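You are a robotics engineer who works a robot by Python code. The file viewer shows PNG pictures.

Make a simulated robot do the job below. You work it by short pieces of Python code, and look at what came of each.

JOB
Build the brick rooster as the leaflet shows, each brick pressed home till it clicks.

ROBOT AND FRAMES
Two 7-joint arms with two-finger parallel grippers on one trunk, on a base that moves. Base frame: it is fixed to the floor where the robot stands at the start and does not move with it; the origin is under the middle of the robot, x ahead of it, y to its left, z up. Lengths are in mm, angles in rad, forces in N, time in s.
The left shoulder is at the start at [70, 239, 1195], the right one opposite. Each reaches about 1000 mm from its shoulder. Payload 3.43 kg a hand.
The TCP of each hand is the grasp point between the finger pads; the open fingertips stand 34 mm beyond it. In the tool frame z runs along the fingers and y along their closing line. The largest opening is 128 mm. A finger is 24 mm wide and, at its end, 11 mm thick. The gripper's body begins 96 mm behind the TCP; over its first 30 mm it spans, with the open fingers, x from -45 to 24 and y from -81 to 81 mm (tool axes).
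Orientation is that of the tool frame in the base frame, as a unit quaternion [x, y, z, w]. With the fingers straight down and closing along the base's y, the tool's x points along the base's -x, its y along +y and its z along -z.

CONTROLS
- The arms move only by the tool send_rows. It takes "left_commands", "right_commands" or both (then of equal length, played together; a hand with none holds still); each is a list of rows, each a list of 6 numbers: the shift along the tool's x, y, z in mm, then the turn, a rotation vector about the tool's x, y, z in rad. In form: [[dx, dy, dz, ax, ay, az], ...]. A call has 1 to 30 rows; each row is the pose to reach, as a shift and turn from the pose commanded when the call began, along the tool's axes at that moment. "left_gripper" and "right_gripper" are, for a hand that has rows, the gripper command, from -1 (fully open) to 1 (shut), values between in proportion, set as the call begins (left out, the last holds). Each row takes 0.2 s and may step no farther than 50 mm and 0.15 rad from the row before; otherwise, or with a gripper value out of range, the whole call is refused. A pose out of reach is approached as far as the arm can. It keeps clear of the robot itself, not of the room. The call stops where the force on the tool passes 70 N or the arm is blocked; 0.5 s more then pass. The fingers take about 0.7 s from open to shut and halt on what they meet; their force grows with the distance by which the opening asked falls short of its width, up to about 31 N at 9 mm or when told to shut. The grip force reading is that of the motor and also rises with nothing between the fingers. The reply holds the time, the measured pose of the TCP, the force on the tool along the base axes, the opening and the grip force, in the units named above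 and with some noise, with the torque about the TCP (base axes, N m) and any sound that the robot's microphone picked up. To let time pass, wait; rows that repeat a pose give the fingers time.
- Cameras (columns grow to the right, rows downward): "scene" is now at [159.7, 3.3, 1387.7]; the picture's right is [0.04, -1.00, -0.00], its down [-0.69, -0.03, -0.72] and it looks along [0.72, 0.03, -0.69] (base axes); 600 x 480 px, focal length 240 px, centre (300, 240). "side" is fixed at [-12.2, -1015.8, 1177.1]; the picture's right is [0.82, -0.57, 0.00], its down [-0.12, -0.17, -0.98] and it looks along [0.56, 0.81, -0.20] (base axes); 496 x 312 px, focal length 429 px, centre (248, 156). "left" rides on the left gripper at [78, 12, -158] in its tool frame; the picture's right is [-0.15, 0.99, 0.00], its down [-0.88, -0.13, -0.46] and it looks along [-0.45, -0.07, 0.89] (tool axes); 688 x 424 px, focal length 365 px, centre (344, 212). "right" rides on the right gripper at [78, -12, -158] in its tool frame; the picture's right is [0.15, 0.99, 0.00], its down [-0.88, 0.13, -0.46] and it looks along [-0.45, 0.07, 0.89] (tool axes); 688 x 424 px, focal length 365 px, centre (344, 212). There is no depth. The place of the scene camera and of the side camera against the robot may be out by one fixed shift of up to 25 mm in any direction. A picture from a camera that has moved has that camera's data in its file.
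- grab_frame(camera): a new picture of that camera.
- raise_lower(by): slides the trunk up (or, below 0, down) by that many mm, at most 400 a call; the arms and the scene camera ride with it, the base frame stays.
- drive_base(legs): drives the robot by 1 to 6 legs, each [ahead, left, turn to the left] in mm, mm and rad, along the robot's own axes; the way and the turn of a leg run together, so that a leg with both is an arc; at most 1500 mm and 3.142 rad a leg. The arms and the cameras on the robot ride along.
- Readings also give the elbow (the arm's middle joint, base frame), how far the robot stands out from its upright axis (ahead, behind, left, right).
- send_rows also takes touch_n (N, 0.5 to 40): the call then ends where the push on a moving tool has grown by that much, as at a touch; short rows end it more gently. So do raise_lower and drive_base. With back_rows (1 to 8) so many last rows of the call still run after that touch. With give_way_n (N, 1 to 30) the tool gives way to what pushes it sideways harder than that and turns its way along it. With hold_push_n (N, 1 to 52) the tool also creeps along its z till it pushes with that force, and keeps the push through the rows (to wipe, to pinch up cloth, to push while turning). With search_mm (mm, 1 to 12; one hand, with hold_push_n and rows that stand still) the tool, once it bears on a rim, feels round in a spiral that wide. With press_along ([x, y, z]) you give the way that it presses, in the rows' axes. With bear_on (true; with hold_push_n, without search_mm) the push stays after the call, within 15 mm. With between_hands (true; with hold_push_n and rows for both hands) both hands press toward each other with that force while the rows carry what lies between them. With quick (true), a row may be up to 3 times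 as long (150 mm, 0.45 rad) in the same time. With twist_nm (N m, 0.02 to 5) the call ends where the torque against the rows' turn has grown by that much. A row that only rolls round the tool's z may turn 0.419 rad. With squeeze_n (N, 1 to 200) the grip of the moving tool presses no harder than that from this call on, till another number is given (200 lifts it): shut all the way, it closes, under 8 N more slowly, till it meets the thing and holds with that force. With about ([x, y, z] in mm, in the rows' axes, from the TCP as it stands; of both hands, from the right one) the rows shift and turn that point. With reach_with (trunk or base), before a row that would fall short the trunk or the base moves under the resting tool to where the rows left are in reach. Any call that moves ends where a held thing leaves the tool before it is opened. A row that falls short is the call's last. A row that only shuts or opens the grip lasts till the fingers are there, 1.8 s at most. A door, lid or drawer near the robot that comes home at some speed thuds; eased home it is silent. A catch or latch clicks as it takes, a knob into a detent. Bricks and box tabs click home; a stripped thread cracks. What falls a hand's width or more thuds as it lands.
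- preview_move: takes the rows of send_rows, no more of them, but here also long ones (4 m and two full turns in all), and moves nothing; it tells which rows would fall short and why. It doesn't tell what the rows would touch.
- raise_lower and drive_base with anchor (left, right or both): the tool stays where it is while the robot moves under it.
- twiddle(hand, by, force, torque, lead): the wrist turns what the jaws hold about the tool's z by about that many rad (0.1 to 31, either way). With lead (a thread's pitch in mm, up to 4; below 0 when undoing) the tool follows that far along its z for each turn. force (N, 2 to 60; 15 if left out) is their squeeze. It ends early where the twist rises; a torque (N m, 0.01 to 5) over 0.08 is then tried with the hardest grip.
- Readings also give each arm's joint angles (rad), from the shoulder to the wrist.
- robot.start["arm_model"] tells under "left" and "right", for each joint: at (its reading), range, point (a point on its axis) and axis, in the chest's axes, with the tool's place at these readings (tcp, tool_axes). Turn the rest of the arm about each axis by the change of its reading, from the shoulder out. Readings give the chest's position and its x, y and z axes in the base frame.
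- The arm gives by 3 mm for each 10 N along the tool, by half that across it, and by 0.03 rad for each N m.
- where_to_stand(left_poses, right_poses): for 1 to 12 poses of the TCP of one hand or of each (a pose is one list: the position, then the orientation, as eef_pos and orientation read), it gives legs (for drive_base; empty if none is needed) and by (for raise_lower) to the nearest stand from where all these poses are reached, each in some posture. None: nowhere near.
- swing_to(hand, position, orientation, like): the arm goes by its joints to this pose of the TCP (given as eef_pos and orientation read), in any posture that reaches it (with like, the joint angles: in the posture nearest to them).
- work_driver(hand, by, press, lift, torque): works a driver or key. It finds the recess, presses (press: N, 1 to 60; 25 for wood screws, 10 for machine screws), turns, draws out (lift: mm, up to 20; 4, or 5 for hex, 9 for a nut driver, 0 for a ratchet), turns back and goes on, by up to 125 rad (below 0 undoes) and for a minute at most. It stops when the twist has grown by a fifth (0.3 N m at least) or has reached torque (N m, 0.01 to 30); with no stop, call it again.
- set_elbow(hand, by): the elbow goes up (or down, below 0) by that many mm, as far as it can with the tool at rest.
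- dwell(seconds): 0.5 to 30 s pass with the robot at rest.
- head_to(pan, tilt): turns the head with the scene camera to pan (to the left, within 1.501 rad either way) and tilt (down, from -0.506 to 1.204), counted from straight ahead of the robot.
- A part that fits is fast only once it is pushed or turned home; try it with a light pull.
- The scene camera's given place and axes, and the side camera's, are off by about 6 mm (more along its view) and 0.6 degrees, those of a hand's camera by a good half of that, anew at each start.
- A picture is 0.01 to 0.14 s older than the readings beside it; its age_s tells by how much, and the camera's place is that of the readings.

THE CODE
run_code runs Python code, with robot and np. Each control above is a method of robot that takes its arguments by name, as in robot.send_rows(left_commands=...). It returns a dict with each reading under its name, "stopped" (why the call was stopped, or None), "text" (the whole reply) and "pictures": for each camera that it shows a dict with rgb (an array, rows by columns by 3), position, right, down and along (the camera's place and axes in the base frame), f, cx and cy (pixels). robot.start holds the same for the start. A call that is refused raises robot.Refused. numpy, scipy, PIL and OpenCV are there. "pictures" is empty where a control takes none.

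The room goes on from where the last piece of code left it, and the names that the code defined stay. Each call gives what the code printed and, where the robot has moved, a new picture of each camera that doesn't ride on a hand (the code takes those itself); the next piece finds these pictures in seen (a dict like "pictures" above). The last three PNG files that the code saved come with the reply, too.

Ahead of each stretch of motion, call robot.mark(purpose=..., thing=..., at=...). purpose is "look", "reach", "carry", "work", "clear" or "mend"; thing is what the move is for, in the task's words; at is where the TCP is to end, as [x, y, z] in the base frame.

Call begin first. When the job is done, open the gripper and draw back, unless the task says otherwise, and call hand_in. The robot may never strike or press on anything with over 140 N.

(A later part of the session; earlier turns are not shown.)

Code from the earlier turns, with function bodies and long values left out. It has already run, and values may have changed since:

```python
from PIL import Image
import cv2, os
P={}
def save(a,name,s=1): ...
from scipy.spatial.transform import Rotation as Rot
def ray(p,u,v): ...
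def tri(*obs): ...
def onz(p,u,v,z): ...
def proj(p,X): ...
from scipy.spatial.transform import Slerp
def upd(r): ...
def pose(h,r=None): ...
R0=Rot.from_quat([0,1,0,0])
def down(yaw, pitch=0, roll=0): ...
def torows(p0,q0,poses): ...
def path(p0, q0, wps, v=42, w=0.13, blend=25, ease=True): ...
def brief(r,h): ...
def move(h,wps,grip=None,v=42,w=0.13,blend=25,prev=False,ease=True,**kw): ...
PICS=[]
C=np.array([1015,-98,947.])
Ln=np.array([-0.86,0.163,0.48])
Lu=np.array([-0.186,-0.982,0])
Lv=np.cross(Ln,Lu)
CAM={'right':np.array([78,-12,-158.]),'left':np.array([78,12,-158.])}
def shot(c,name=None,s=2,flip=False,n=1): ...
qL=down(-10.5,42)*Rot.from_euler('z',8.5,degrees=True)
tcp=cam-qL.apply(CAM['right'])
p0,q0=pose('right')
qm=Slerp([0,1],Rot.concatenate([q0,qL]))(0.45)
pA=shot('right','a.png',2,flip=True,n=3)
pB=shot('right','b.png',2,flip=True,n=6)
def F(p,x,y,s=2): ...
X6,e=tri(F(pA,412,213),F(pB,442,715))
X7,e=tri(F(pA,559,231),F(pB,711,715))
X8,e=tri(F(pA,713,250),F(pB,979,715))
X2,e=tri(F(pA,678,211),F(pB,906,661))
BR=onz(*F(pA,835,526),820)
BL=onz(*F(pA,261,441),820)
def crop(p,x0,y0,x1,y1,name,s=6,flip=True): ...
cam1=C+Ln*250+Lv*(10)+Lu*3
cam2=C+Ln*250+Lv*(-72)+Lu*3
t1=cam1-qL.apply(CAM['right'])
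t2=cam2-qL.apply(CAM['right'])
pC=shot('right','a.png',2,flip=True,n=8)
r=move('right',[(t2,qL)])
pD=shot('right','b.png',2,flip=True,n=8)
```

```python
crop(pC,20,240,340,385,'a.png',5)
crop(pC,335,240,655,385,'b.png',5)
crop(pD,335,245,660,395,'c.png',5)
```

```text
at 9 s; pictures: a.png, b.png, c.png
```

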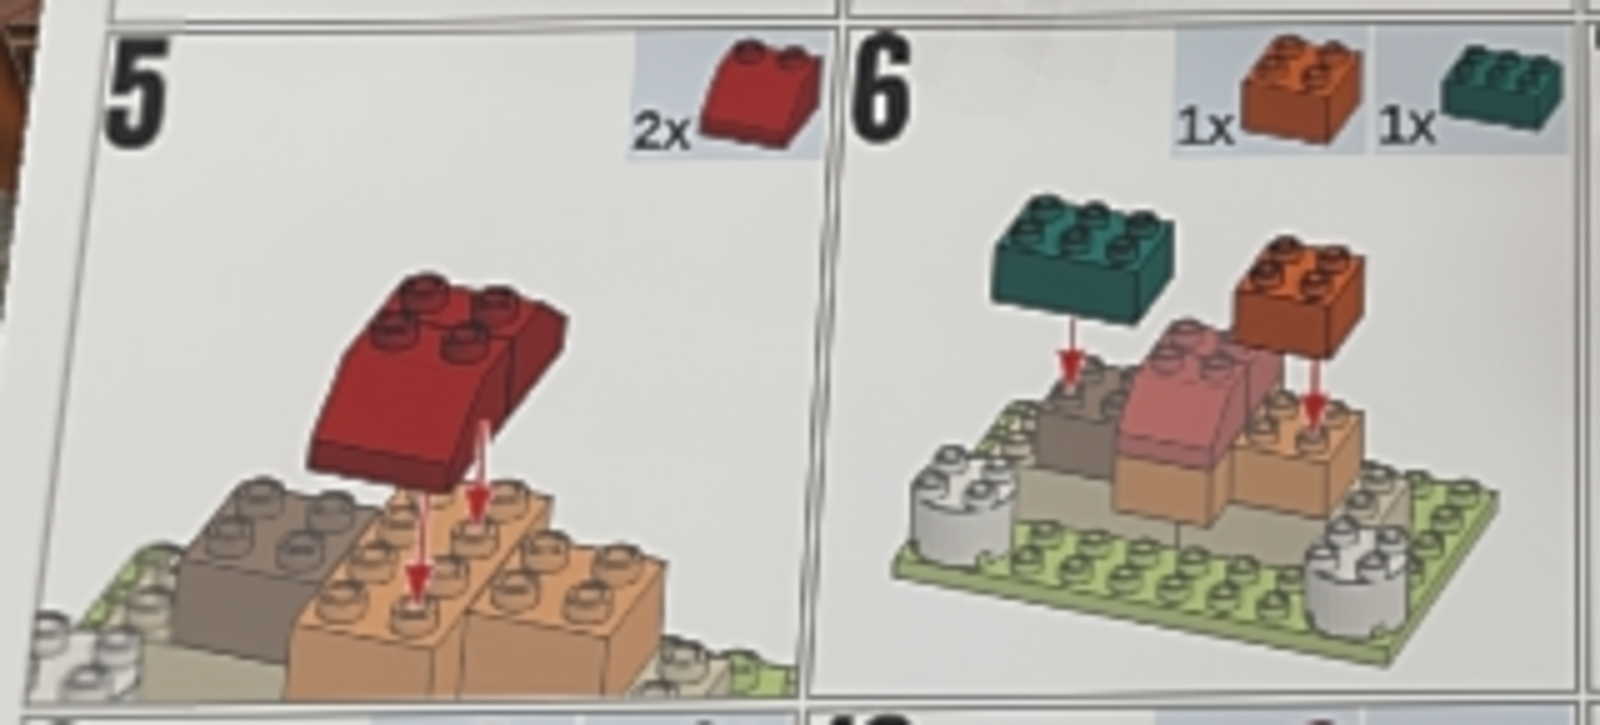

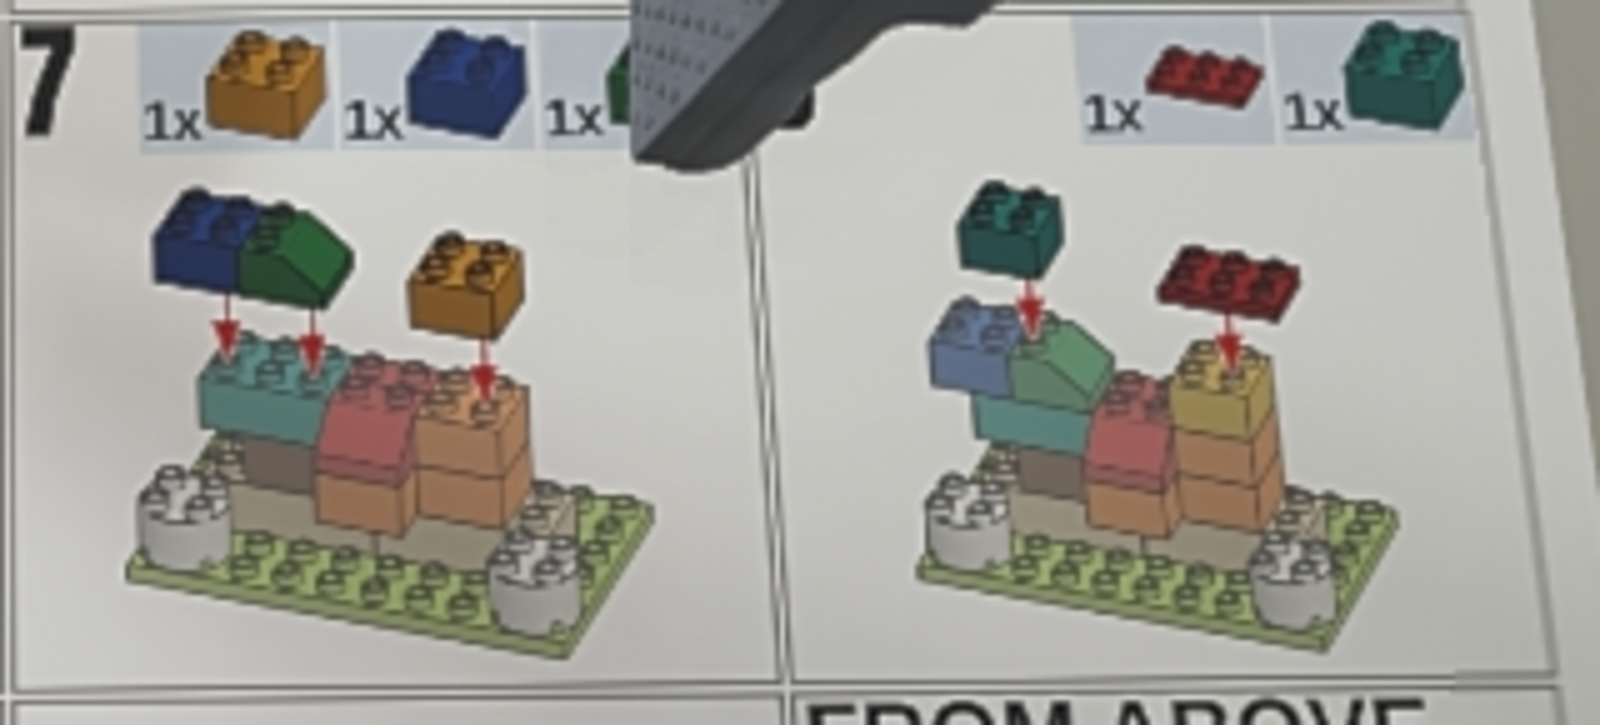

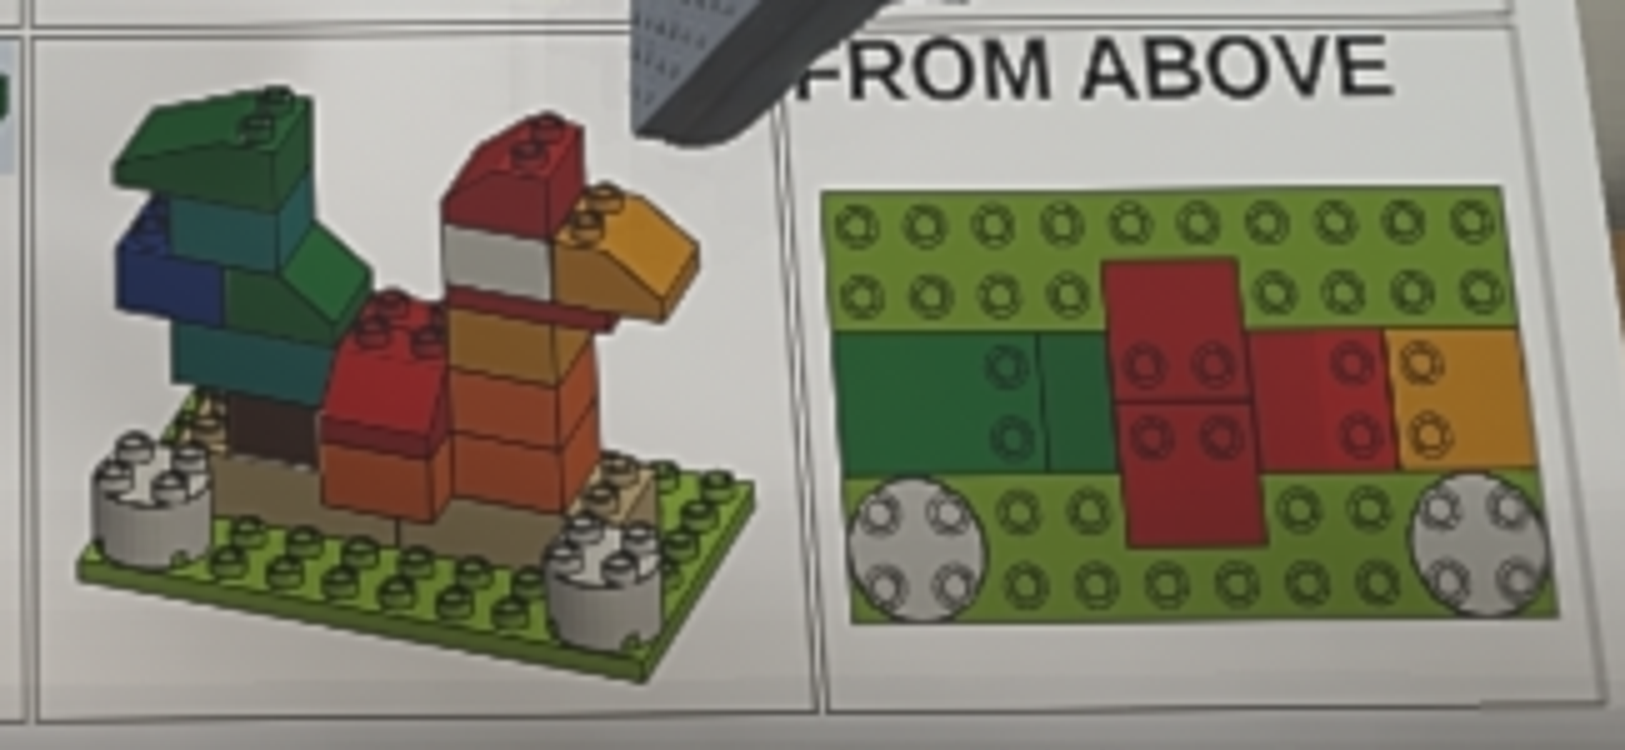

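```python
crop(pD,20,250,345,400,'a.png',5)
crop(pA,0,200,360,424,'b.png',4.4)
crop(P['left'],190,80,400,260,'c.png',6)
```

```text
at 9 s; pictures: a.png, b.png, c.png
```

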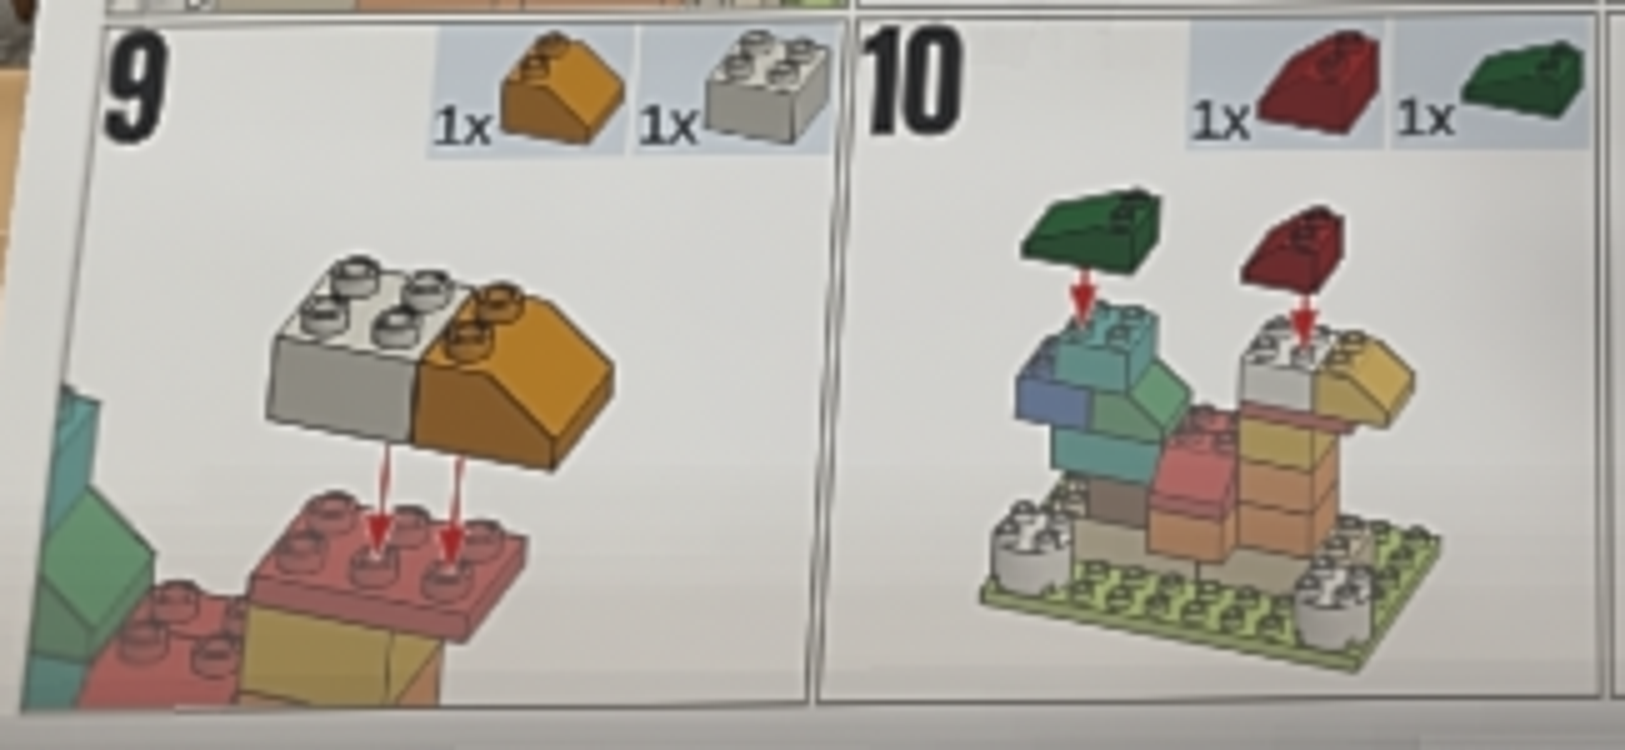

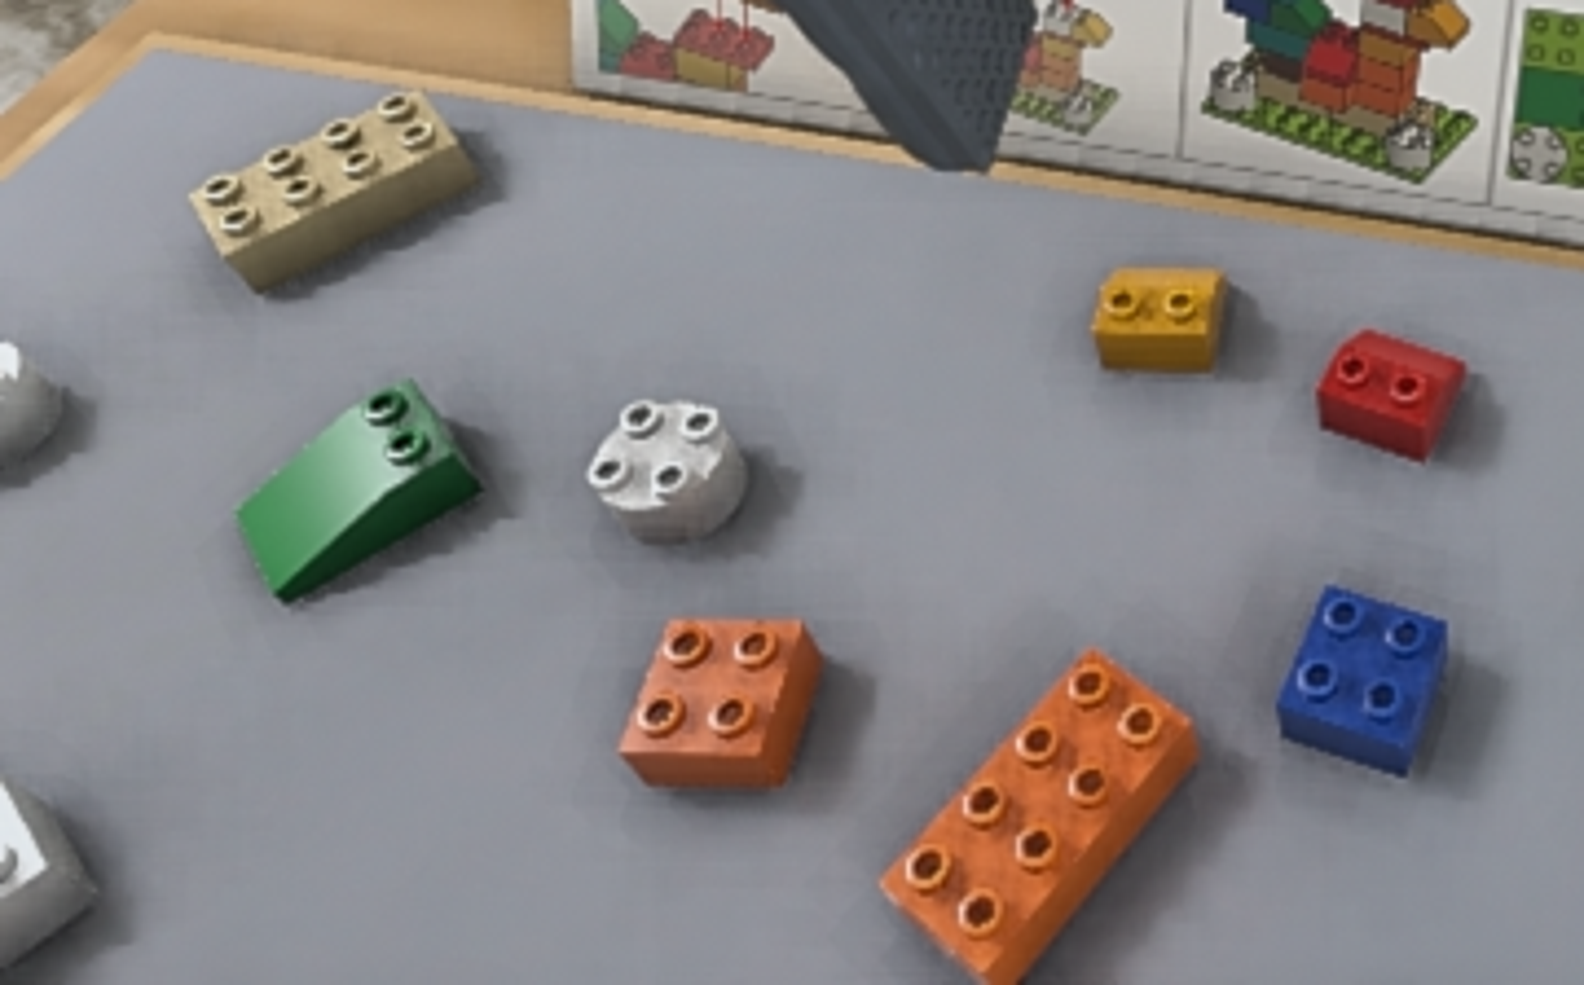

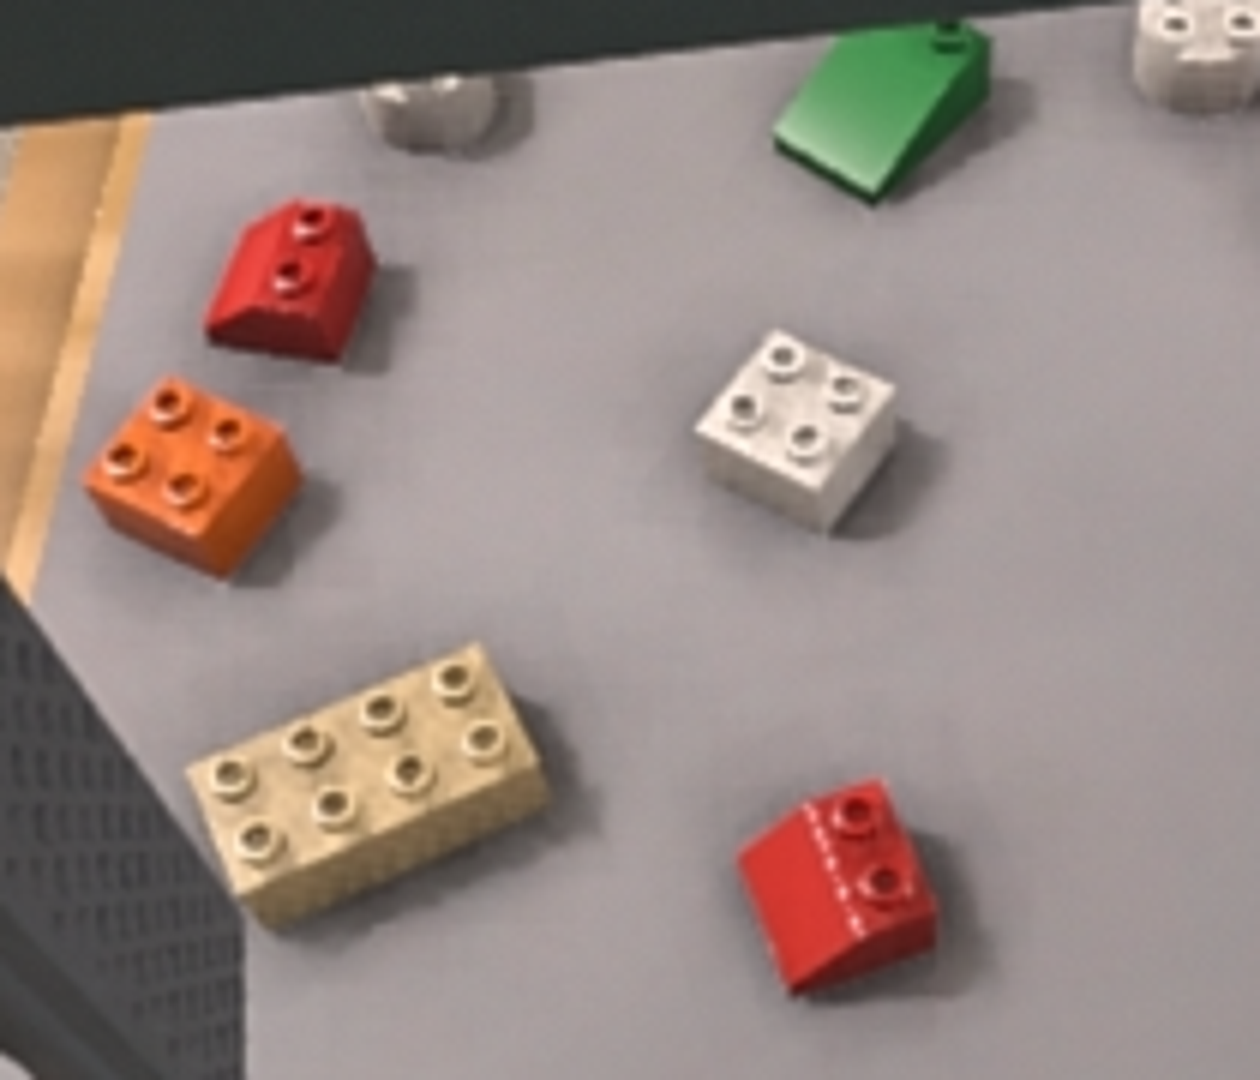

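```python
from scipy.optimize import least_squares
obs=[((-4.5,2.5),F(pA,812,572)),((4.5,2.5),F(pA,1057,681)),((4.5,-2.5),F(pA,1029,818)),((-4.5,-2.5),F(pA,757,681))]
def Rz(a): 
    a=np.radians(a);return np.array([[np.cos(a),-np.sin(a),0],[np.sin(a),np.cos(a),0],[0,0,1]])
def res(x):
    return np.concatenate([proj(p,x[:3]+Rz(x[3])@np.array([a*16,b*16,0]))-[u,v] for (a,b),(p,u,v) in obs])
s=least_squares(res,[780,-300,833,-120]);print('plate',s.x,s.fun)
# rough brick poses from two studs each: (pic, stud a, stud b) local x from a to b
def cA(x,y): return (pA,688-(x/4.4),424-(200+y/4.4))
def cL(x,y): return (P['left'],688-(190+x/6),424-(80+y/6))
def cR(x,y): return (P['right'],x/2,y/2)
zt=s.x[2]+12.8
def two(a,b,z=zt):
    A=onz(*a,z);B=onz(*b,z);d=B-A
    return A,B,np.degrees(np.arctan2(d[1],d[0])),np.linalg.norm(d)
raw=dict(
 tanB=(cA(236,218),cA(415,132),(-24,-8)),
 rndA=(cA(607,470),cA(669,476),(-8,-8)),
 orA=(cA(659,712),cA(731,713),(-8,-8)),
 or24=(cA(979,910),cA(1139,721),(-24,-8)),
 blue=(cA(1317,678),cA(1381,696),(-8,-8)),
 tanA=(cL(259,838),cL(484,738),(-24,-8)),
 orB=(cL(124,457),cL(184,484),(-8,-8)),
 white=(cL(744,407),cL(806,437),(-8,-8)),
 teal23=(cR(647,331),cR(588,331),(-16,-8)),
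 teal=(cR(588,439),cR(565,431),(-8,-8)),
 yel=(cR(573,551),cR(553,537),(-8,-8)),
 brown=(cR(670,589),cR(648,589),(-8,-8)),
 # slopes: local +x = downhill; a,b such that a->b is local -y ... handled below
)
B={}
for k,(a,b,loc) in raw.items():
    A,Bq,ang,d=two(a,b);c=A-Rz(ang)@np.array([loc[0],loc[1],0]);B[k]=np.array([c[0],c[1],ang]);print(k,B[k],round(d,1))
sl=dict(ysl=(cA(1121,300),cA(1180,302),8),rsA=(cA(1351,368),cA(1407,385),8),glong=(cA(405,443),cA(384,404),16),rsB=(cL(291,276),cL(311,220),8),rsC=(cL(883,880),cL(854,815),8),gsl=(cR(760,476),cR(787,472),8))
for k,(a,b,off) in sl.items():
    A,Bq,ang,d=two(a,b);ang+=90;c=(A+Bq)/2+Rz(ang)@np.array([off,0,0]);B[k]=np.array([c[0],c[1],(ang+180)%360-180]);print(k,B[k],round(d,1))
A,Bq,ang,d=two((P['left'],196/2,357/2),(P['left'],190/2,404/2),zt-12.8);c=A-Rz(ang)@np.array([-16,-8,0]);B['rpl']=np.array([c[0],c[1],ang]);print(B['rpl'],d)
B['rndB']=np.array([857,227,0.])
```

```text
plate [ 785.77 -310.73  829.68 -118.75] [ 0.23 -0.13  0.72 -0.07 -0.56 -0.39 -0.28  0.62]
tanB [916.67 161.02 -44.52] 48.0
rndA [821.92  28.37 -95.34] 16.0
orA [761.69  -6.47 -90.34] 16.0
or24 [737.38 -85.68 -33.88] 47.7
blue [ 768.47 -154.49 -105.31] 15.5
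tanA [643.94 232.75 -70.48] 47.4
orB [ 725.88  269.24 -125.07] 15.6
white [ 718.95  136.56 -128.67] 15.8
teal23 [ 498.91 -327.08  -81.58] 31.8
teal [ 565.25 -347.95 -103.62] 14.0
yel [ 642.92 -351.93 -124.19] 15.9
brown [ 671.1  -282.9   -81.61] 14.3
ysl [877.56 -90.07  -1.36] 16.3
rsA [ 853.29 -156.95  -18.72] 16.1
glong [816.4  107.24 133.47] 15.7
rsB [778.7  249.54  73.15] 16.4
rsC [607.09 143.15 104.09] 15.2
gsl [ 559.23 -229.46 -161.72] 16.2
[ 558.31 -157.33  -31.44] 33.01928840001888
at 9 s; pictures: none, as the robot has not moved
```

```python
def pq(x,y,z,yaw): return [float(x),float(y),float(z)]+[float(a) for a in down(yaw).as_quat()]
zg=856
lp=[pq(*B['tanB'][:2],zg+50,-44.5+180),pq(*B['tanB'][:2],zg,-44.5+180),pq(857,227,zg,90),pq(*B['tanA'][:2],zg,110),pq(*B['rsC'][:2],zg,104),pq(625,-10,1000,80),pq(625,-80,860,80)]
rp=[pq(*B['ysl'][:2],zg+50,-1),pq(*B['ysl'][:2],zg,-1),pq(*B['rsA'][:2],zg,-19),pq(*B['teal23'][:2],zg,-82),pq(*B['teal23'][:2],zg+80,-82),pq(*B['gsl'][:2],zg,-162),pq(625,50,1000,-100),pq(786,-311,zg,-119)]
w=robot.where_to_stand(left_poses=lp,right_poses=rp);print(w['text'])
AM=robot.start['arm_model']
def fk(h,q):
    m=AM[h];T=np.eye(4);pts=[]
    for i in range(7):
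        ax=np.array(m['axis'][i]);pt=np.array(m['point'][i])
        pts.append(T[:3,:3]@pt+T[:3,3])
        Rm=Rot.from_rotvec(ax/np.linalg.norm(ax)*(q[i]-m['at'][i])).as_matrix()
        Ti=np.eye(4);Ti[:3,:3]=Rm;Ti[:3,3]=pt-Rm@pt;T=T@Ti
    return T[:3,:3]@np.array(m['tcp'])+T[:3,3],T[:3,:3]@np.array(m['tool_axes']).T,pts
def ik(h,p,q,chest,hd,seed=None):
    m=AM[h];rg=np.array(m['range']);pc=Rz(-hd)@(np.array(p)-chest);Rc=Rz(-hd)@q.as_matrix()
    s0=np.array(m['at']) if seed is None else np.array(seed)
    s0=np.clip(s0,rg[:,0]+0.06,rg[:,1]-0.06)
    def f(x):
        a,Rm,_=fk(h,x);return np.r_[a-pc,200*Rot.from_matrix(Rc.T@Rm).as_rotvec(),0.5*(x-s0)[:6]]
    s=least_squares(f,s0,bounds=(rg[:,0]+0.05,rg[:,1]-0.05));return s.x,np.linalg.norm(s.fun[:6])
for ch,hd in(((126,-10,1195),-5),):
  for h,ps in(('left',lp),('right',rp)):
    for p in ps:
        x,e=ik(h,p[:3],Rot.from_quat(p[3:]),np.array(ch),hd);print(h,np.array(p[:3]),x,round(e,1))
```

```text
legs: [[225.0, 150.0, 0.0], [0.0, 0.0, -0.262]]
by: 0.0
left [916.67 161.02 906.  ] [ 1.41  0.41 -1.36  0.96 -1.78  1.61 -0.16] 0.0
left [916.67 161.02 856.  ] [ 1.34  0.4  -1.37  0.93 -1.8   1.53 -0.18] 0.0
left [857. 227. 856.] [ 1.28  0.64 -1.33  1.29 -1.81  1.57 -0.86] 0.0
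left [643.94 232.75 856.  ] [ 1.14  0.96 -1.32  2.1  -1.83  1.6  -0.03] 0.0
left [607.09 143.15 856.  ] [ 1.15  0.78 -1.36  2.19 -1.86  1.67  0.13] 0.0
left [ 625.  -10. 1000.] [ 1.43  0.38 -1.28  1.99 -1.59  1.84 -0.06] 0.0
left [625. -80. 860.] [ 1.25  0.24 -1.46  1.83 -1.86  1.69 -0.09] 0.0
right [877.56 -90.07 906.  ] [ 1.39  0.04 -1.3   0.83 -1.88  1.64 -2.46] 0.0
right [877.56 -90.07 856.  ] [ 1.33  0.02 -1.32  0.78 -1.91  1.57 -2.48] 0.0
right [ 853.29 -156.95  856.  ] [ 1.29  0.21 -1.29  1.04 -1.92  1.62 -2.12] 0.0
right [ 498.91 -327.08  856.  ] [ 0.9   1.03 -1.12  2.39 -1.89  1.71 -0.54] 0.0
right [ 498.91 -327.08  936.  ] [ 1.05  1.03 -1.02  2.43 -1.67  1.83 -0.48] 0.0
right [ 559.23 -229.46  856.  ] [ 1.01  0.72 -1.2   2.23 -1.91  1.8   0.99] 0.0
right [ 625.   50. 1000.] [ 1.4   0.03 -1.26  1.74 -1.7   1.9   0.18] 0.0
right [ 786. -311.  856.] [ 1.19  0.58 -1.19  1.41 -1.91  1.67 -0.4 ] 0.0
at 9 s; pictures: scene, side
```

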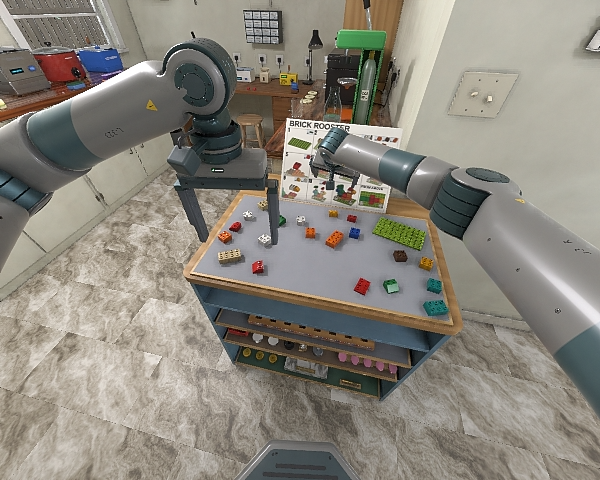

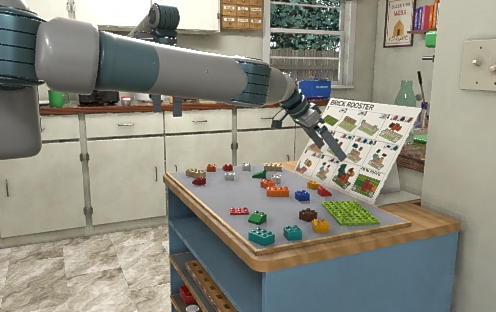

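```python
robot.mark(purpose='reach',thing='green plate',at=[786,-311,960])
r=move('right',[((800,-160,990),down(-50,15)),((676,-240,985),down(-111))],blend=60,w=0.14)
pE=shot('right','a.png',2,n=3)
r=upd(robot.drive_base(legs=[[152,38,-0.14]]))
print(r['text'])
pF=shot('right','b.png',2,n=4)
```

```text
right t 12.7 p [ 674.9 -241.3  986.5] yaw -111.10 tilt [-0.54  0.18] F [-0.9, 0.3, -0.1] T [-0.01, 0.07, 0.01] w 127.9 gf 0.1 stop None {}
clock: 14.8
left_eef_pos: [673.8, 97.4, 1068.9]
left_orientation: [0.07, 0.998, 0.0, -0.001]
left_ft_force: [-0.7, -0.6, -0.2]
left_wrist_torque: [-0.01, -0.02, 0.04]
left_grip_width: 128.1
left_gripper_force: 0.2
left_joint angles: [1.515, 0.592, -1.164, 2.073, -1.428, 1.922, -1.644]
left_elbow: [657.5, 415.8, 1186.4]
right_eef_pos: [790.5, -304.5, 984.3]
right_orientation: [0.861, 0.508, 0.0, -0.002]
right_ft_force: [0.4, -0.3, 0.4]
right_wrist_torque: [0.04, 0.01, 0.04]
right_grip_width: 127.9
right_gripper_force: 0.0
right_joint angles: [1.475, 0.646, -1.335, 1.527, -1.656, 1.744, -0.339]
right_elbow: [517.1, -499.0, 1169.1]
trunk travel left (down, up): [-676.0, 264.0]
robot x, y, heading: [152.7, 26.5, -0.144]
stands out: [757.0, 299.0, 533.0, 553.0]
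chest position: [160.6, 26.7, 1195.7]
chest axes: [[0.9902, -0.1397, -0.0054], [0.1397, 0.9902, 0.0001], [0.0053, -0.0009, 1.0]]
head pan, tilt: [0.04, 0.764]
at 15 s; pictures: scene, side, a.png, b.png
```

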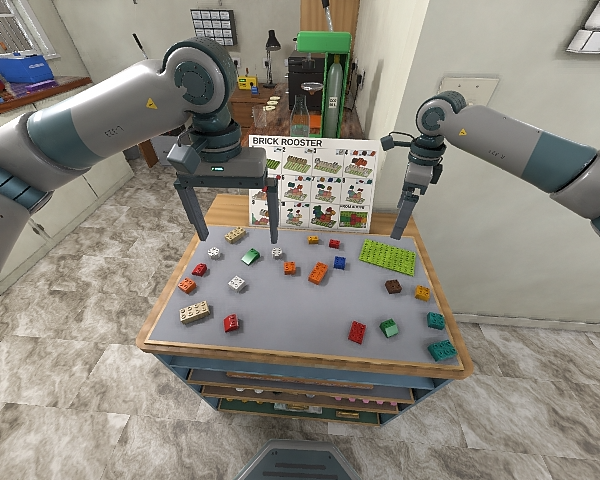

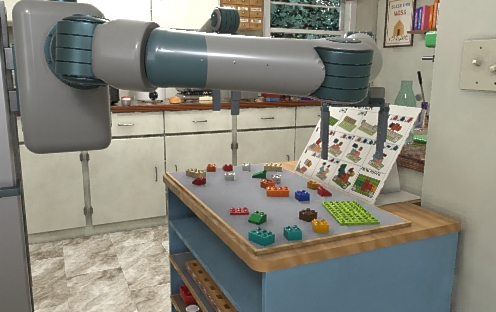

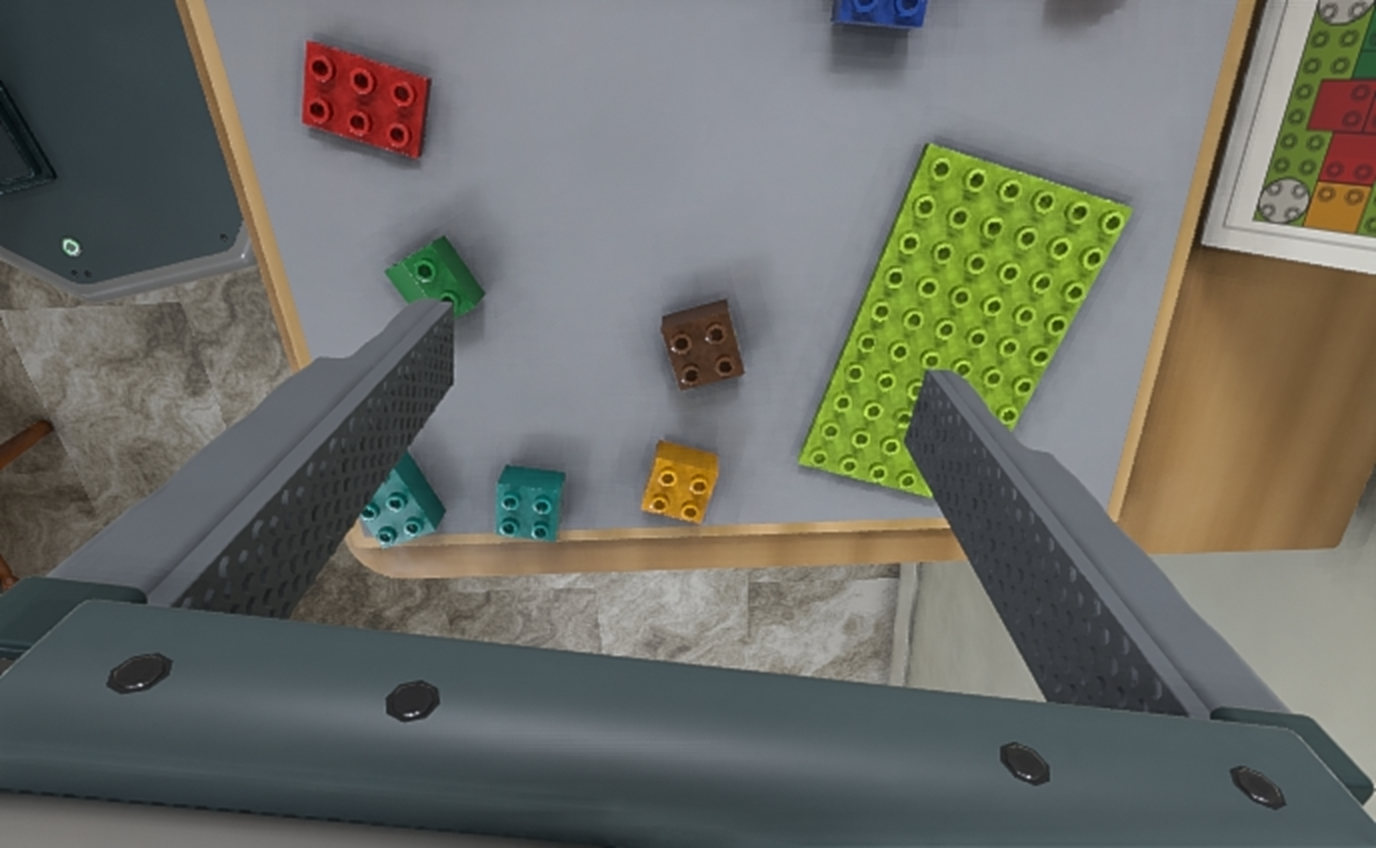

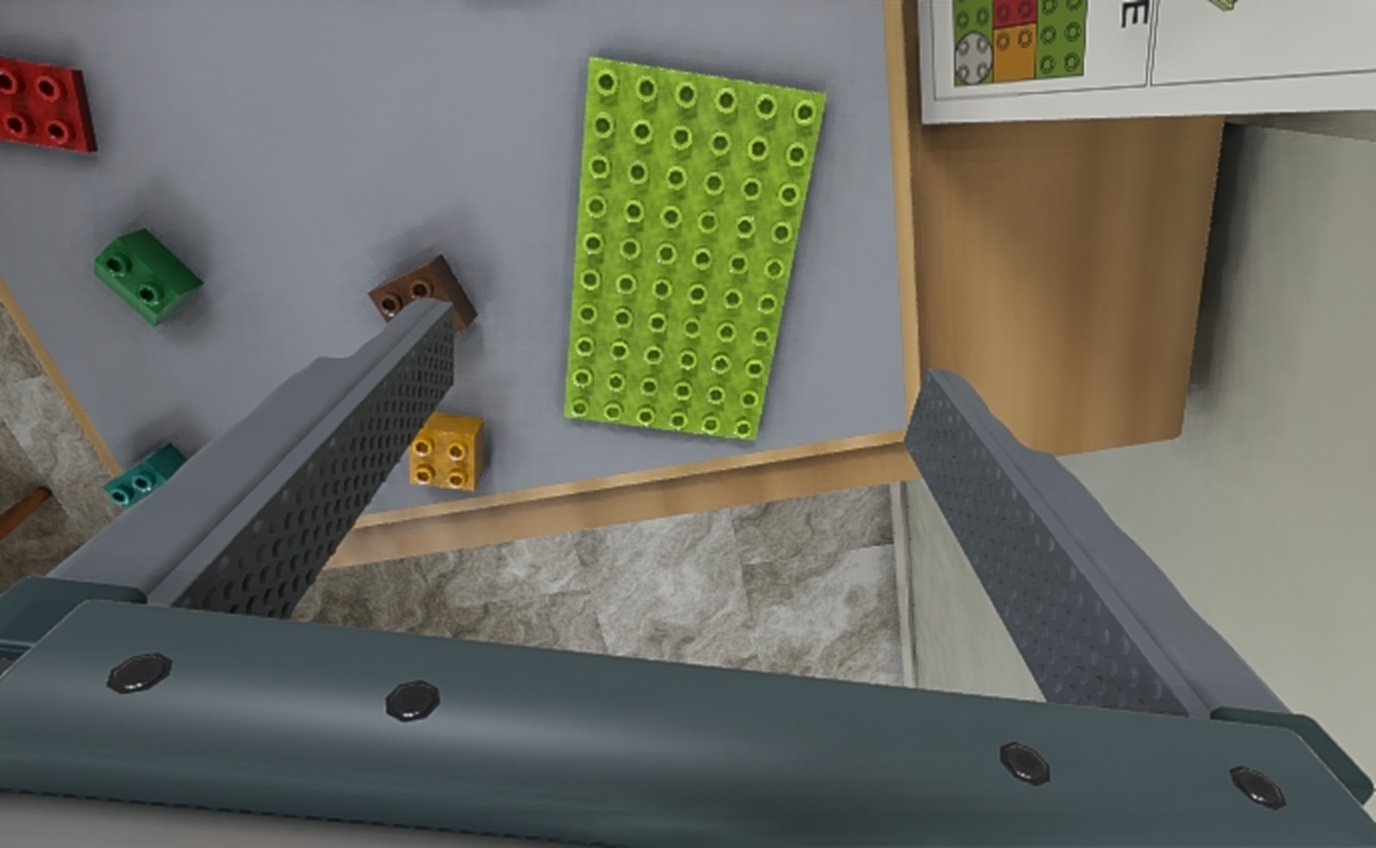

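```python
def camR(p): 
    M=np.c_[p['right'],p['down'],p['along']];U,_,Vt=np.linalg.svd(M);return U@Vt
for p in PICS:
    t,q=p['tcp'];print(q.inv().apply(p['position']-t),(q.inv()*Rot.from_matrix(camR(p))).as_rotvec(degrees=True))
for i in range(5):
    p=robot.grab_frame(camera='right')['pictures']['right'];print(p['position'],p['along']*100,p['right']*100)
pL1=shot('left','b.png',2,n=4)
crop(pF,270,15,430,230,'a.png',6,flip=False)
```

```text
[  77.01  -10.95 -159.04] [-22.14 -19.51  80.02]
[  76.56  -11.54 -158.13] [-22.3  -19.19  80.  ]
[  75.89  -11.64 -158.61] [-22.32 -19.22  79.93]
[  77.2   -11.17 -158.89] [-22.52 -19.22  79.88]
[  77.25  -12.32 -157.62] [-22.53 -19.12  79.94]
[  79.44   -9.75 -158.81] [-22.4  -19.45  80.03]
[ 820.7 -230.8 1143.3] [-16.39 -42.52 -89.01] [ 93.59 -35.21  -0.4 ]
[ 820.7 -230.8 1143.3] [-16.39 -42.52 -89.01] [ 93.59 -35.21  -0.4 ]
[ 820.7 -230.8 1143.3] [-16.39 -42.52 -89.01] [ 93.59 -35.21  -0.4 ]
[ 820.7 -230.8 1143.3] [-16.39 -42.52 -89.01] [ 93.59 -35.21  -0.4 ]
[ 820.7 -230.8 1143.3] [-16.39 -42.52 -89.01] [ 93.59 -35.21  -0.4 ]
at 15 s; pictures: b.png, a.png
```

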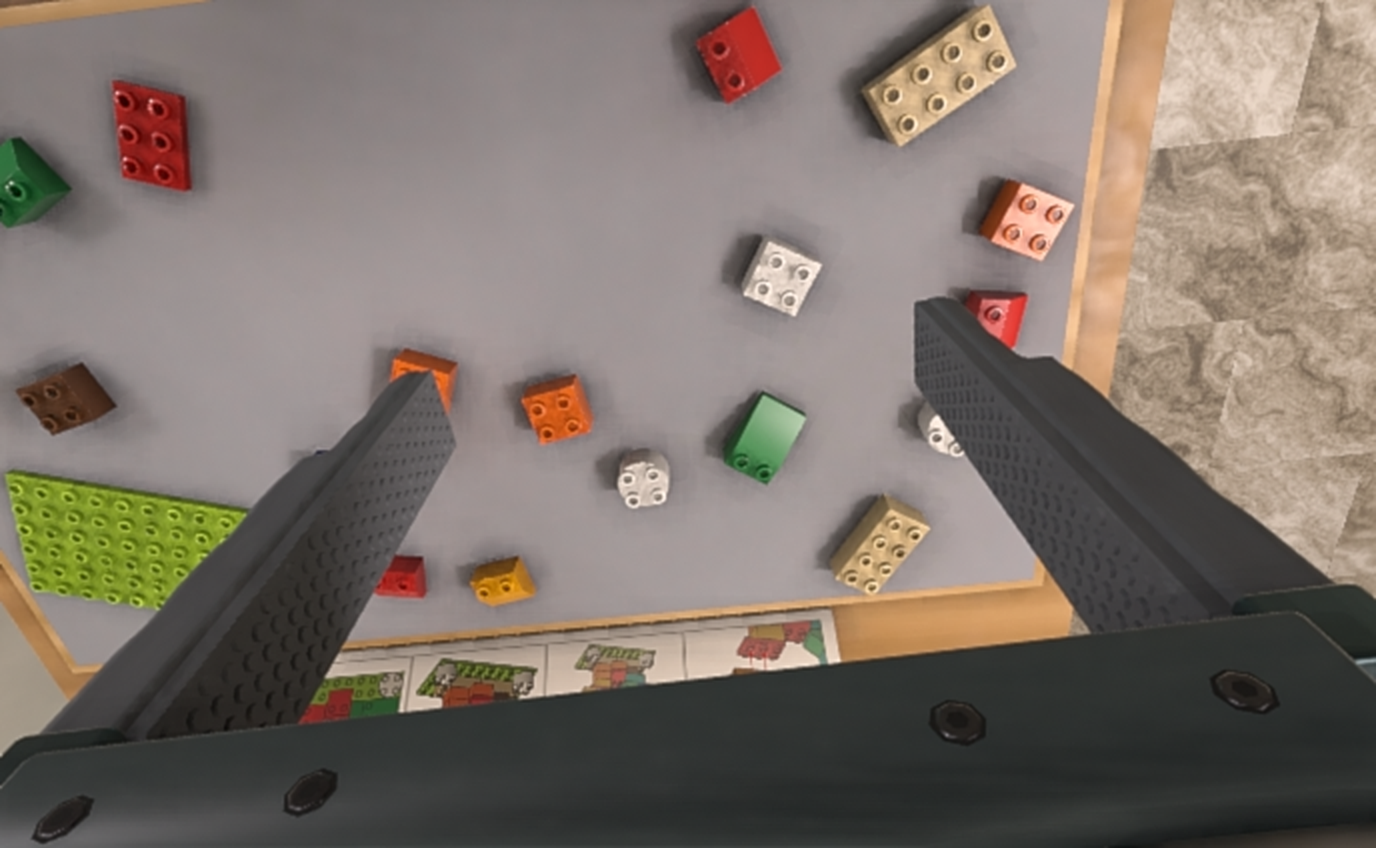

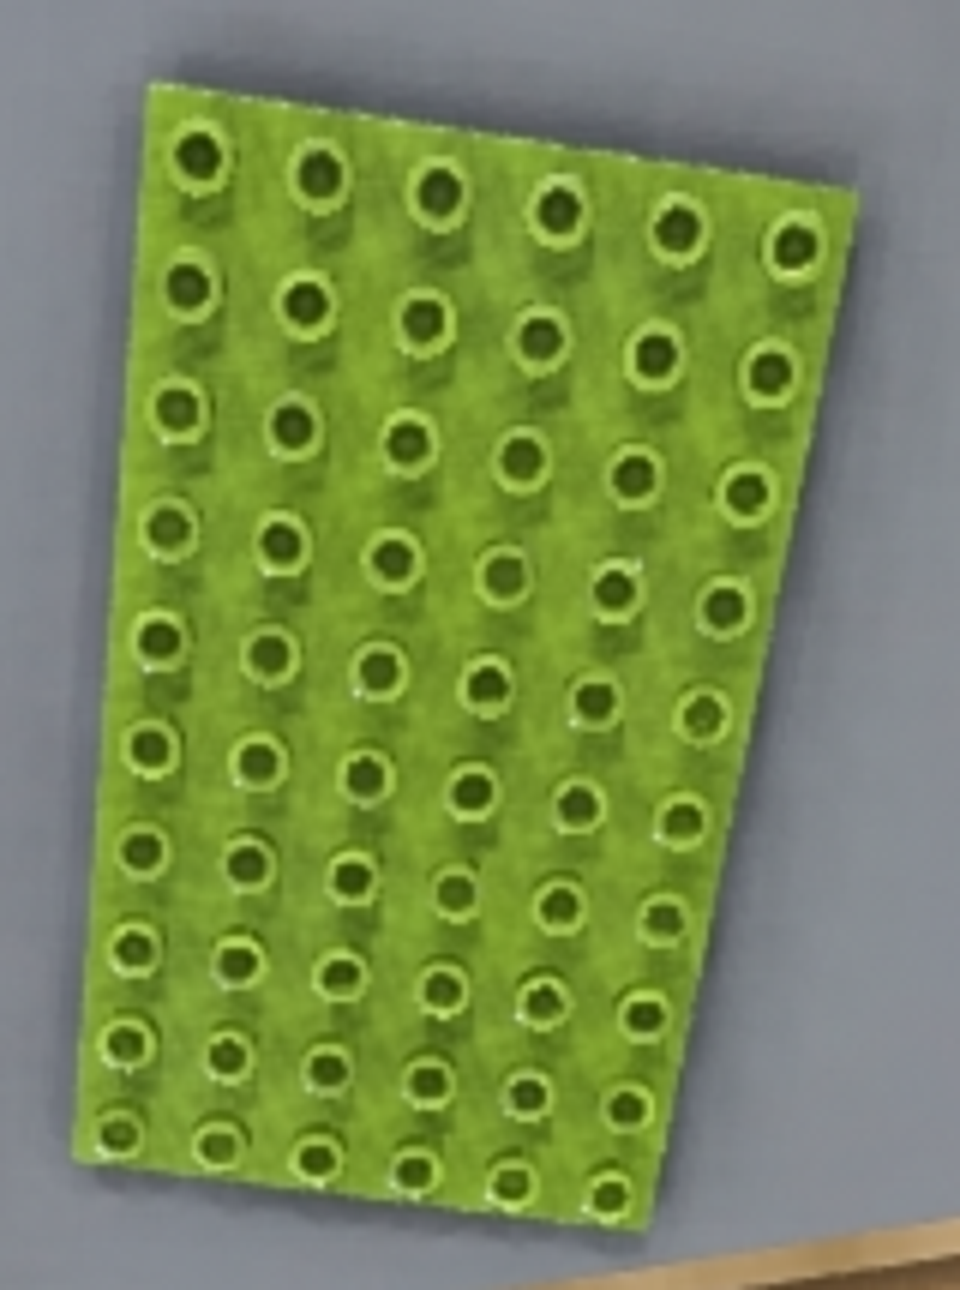

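```python
from scipy import ndimage as ndi
PITCH=16.0;SH=4.5;BH=19.2;PH=6.4
# mount corrections, in camera axes: shift(3), rotvec(3)
COR={'right':np.zeros(6),'left':np.zeros(6)}
def cpose(p,cor=None):
    c=COR.get(p.get('cam'),np.zeros(6)) if cor is None else cor
    Rm=camR(p);return np.array(p['position'])+Rm@c[:3],Rm@Rot.from_rotvec(c[3:6]).as_matrix()
def pj(p,X,cp=None):
    o,Rm=cp or cpose(p);Y=(np.asarray(X,float)-o)@Rm
    return np.stack([p['cx']+p['f']*Y[...,0]/Y[...,2],p['cy']+p['f']*Y[...,1]/Y[...,2]],-1)
def lum(p):
    if 'lum' not in p:
        a=p['rgb'].astype(np.float32);p['lum']=0.5*a.max(2)+0.5*a@np.array([.3,.55,.15],np.float32)
    return p['lum']
def samp(im,uv):
    return ndi.map_coordinates(im,[uv[...,1]-0.5,uv[...,0]-0.5],order=3 if im.ndim==2 else 1,mode='nearest',prefilter=False)
def spl(p):
    if 'spl' not in p: p['spl']=ndi.spline_filter(lum(p).astype(float),3)
    return p['spl']
RES=0.25
def ringT(blur):
    g=np.arange(-24,25)*RES;r=np.hypot(*np.meshgrid(g,g))
    t=np.where(r<3.0,-1.0,np.where(r<4.75,1.0,0.1))
    t=ndi.gaussian_filter(t,blur/RES);m=(r<5.6).astype(np.float32)
    return t.astype(np.float32),m
def findstud(p,X,ex=np.array([1.,0,0]),ey=np.array([0,1.,0]),rng=3.0,cp=None):
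    cp=cp or cpose(p);uv=pj(p,X,cp)
    if not(5<uv[0]<p['rgb'].shape[1]-5 and 5<uv[1]<p['rgb'].shape[0]-5): return None
    d=(X-cp[0])@cp[1][:,2];t,m=ringT(0.6*d/p['f'])
    n=24+int(rng/RES);g=np.arange(-n,n+1)*RES;a,b=np.meshgrid(g,g)
    im=samp(spl(p),pj(p,X+a[...,None]*ex+b[...,None]*ey,cp)).astype(np.float32)
    t0=(t-(t*m).sum()/m.sum())*m;t0/=np.linalg.norm(t0)
    s1=cv2.matchTemplate(im,t0,cv2.TM_CCORR);sm=cv2.matchTemplate(im,m,cv2.TM_CCORR);sq=cv2.matchTemplate(im*im,m,cv2.TM_CCORR)
    c=s1/np.sqrt(np.maximum(sq-sm*sm/m.sum(),1e-3)+m.sum()*4)
    i,j=np.unravel_index(c.argmax(),c.shape)
    if min(i,j)==0 or max(i,j)==c.shape[0]-1: return None
    di=(c[i-1,j]-c[i+1,j])/(2*(c[i-1,j]-2*c[i,j]+c[i+1,j]));dj=(c[i,j-1]-c[i,j+1])/(2*(c[i,j-1]-2*c[i,j]+c[i,j+1]))
    k=c.shape[0]//2
    return pj(p,X+ex*(j+dj-k)*RES+ey*(i+di-k)*RES,cp),float(c[i,j])
def grid(nx,ny,z): return np.array([[(i-(nx-1)/2)*PITCH,(j-(ny-1)/2)*PITCH,z] for i in range(nx) for j in range(ny)])
def detect(p,W,rng=3.0,th=0.55,ex=np.array([1.,0,0]),ey=np.array([0,1.,0])):
    cp=cpose(p);out=[]
    for k,X in enumerate(W):
        f=findstud(p,X,ex,ey,rng,cp)
        if f is not None and f[1]>th: out.append((k,f[0],f[1]))
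    return out
G=grid(10,6,0)
x0=np.array([785.8,-310.7,829.7,-118.75])
DET=[]
for p in(pA,pE,pF):
    d=detect(p,x0[:3]+G@Rz(x0[3]).T,7)
    idx=[a[0] for a in d];uv=np.array([a[1] for a in d])
    f=lambda x:(pj(p,x[:3]+Rot.from_euler('xyz',x[3:],degrees=True).apply(G[idx]))-uv).ravel()
    s=least_squares(f,np.r_[x0[:3],0,0,x0[3]],loss='soft_l1',f_scale=0.3)
    print(len(d),np.mean([a[2] for a in d]),s.x,np.median(np.abs(s.fun)),np.std(s.fun))
    ok=np.abs(s.fun.reshape(-1,2)).max(1)<1
    DET.append((p,np.array(idx)[ok],uv[ok]))
```

```text
60 0.9009017576773961 [ 786.8  -311.1   827.77    0.36   -0.06 -118.73] 0.057885882788468734 0.08185400912595298
48 0.8983715089658896 [ 784.97 -313.41  825.04    0.13   -0.2  -118.55] 0.04442836083197932 0.06045766307034782
60 0.8979803462823231 [ 785.98 -311.86  826.27   -0.11   -0.25 -118.59] 0.04382489530698308 0.06840373873338638
at 15 s; pictures: none, as the robot has not moved
```

```python
MOUNT={}
for h,sg in(('right',1),('left',-1)):
    al=np.array([-0.45,0.07*sg,0.89]);
    p=robot.start
MOUNT['right']=R0.inv()*Rot.from_matrix(camR(P['right']))
MOUNT['left']=Rot.from_quat(robot.start['left_orientation']).inv()*Rot.from_matrix(camR(P['left']))
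print({h:MOUNT[h].as_matrix().T*100 for h in MOUNT})
def move2(wl,wr,gl=None,gr=None,v=42,w=0.13,blend=25,prev=False,**kw):
    pl,ql=pose('left');pr,qr=pose('right')
    a=torows(pl,ql,path(pl,ql,wl,v,w,blend));b=torows(pr,qr,path(pr,qr,wr,v,w,blend))
    n=max(len(a),len(b))
    def rs(a):
        A=np.r_[np.zeros((1,6)),np.array(a)];t=np.linspace(0,len(a),n+1)[1:]
        return np.stack([np.interp(t,np.arange(len(A)),A[:,i]) for i in range(6)],1).tolist()
    args=dict(left_commands=rs(a),right_commands=rs(b))
    if prev: return robot.preview_move(**args)
    if gl is not None: args['left_gripper']=gl
    if gr is not None: args['right_gripper']=gr
    r=upd(robot.send_rows(**args,**kw));brief(r,'left');brief(r,'right');return r
def gw(wd): return float(np.clip(1-2*wd/128,-1,1))
robot.mark(purpose='reach',thing='green plate',at=[786,-312,852])
r=move2([((790,170,1030),down(65)),((915,161,935),down(135.5))],[((786,-312,895),down(-118.6))],gl=gw(60),gr=gw(120),blend=50)
pG=shot('right','a.png',2,n=4)
pL2=shot('left','b.png',2,n=4)
def fitplate(p,x0,rng=4):
    d=detect(p,x0[:3]+G@Rz(x0[3]).T,rng)
    idx=[a[0] for a in d];uv=np.array([a[1] for a in d])
    f=lambda x:(pj(p,x[:3]+Rot.from_euler('xyz',x[3:],degrees=True).apply(G[idx]))-uv).ravel()
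    s=least_squares(f,np.r_[x0[:3],0,0,x0[3]],loss='soft_l1',f_scale=0.3)
    print(len(d),round(np.mean([a[2] for a in d]),2),s.x,'res %.3f %.3f'%(np.median(np.abs(s.fun)),np.std(s.fun)))
    ok=np.abs(s.fun.reshape(-1,2)).max(1)<1
    return s.x,(p,np.array(idx)[ok],uv[ok])
x,d=fitplate(pG,np.array([786,-312,826.3,-118.6]));DET.append(d)
for p in PICS[-2:]:
    t,q=p['tcp'];print(q.inv().apply(p['position']-t),(q.inv()*Rot.from_matrix(camR(p))).as_rotvec(degrees=True))
```

```text
{'right': array([[ 14.68,  98.92,  -0.1 ],
       [-88.09,  13.02, -45.5 ],
       [-45.  ,   6.77,  89.05]]), 'left': array([[-14.61,  98.93,  -0.21],
       [-88.02, -13.09, -45.62],
       [-45.16,  -6.48,  88.99]])}
left t 19.5 p [914.4 160.1 934.8] yaw 135.59 tilt [-0.15 -0.06] F [0.8, -0.5, -0.2] T [-0.01, 0.03, 0.02] w 60.4 gf 0.0 stop None {}
right t 19.5 p [ 786.8 -312.3  896.4] yaw -118.66 tilt [0. 0.] F [-0.6, 0.3, 0.6] T [-0.01, -0.02, -0.01] w 120.0 gf 0.2 stop None {}
60 0.91 [ 784.65 -313.61  827.74    0.13   -0.11 -118.35] res 0.039 0.064
[  76.07  -11.15 -159.  ] [-22.34 -19.25  79.95]
[  77.06   12.52 -157.35] [-20.1  -23.29  96.4 ]
at 20 s; pictures: scene, side, a.png, b.png
```

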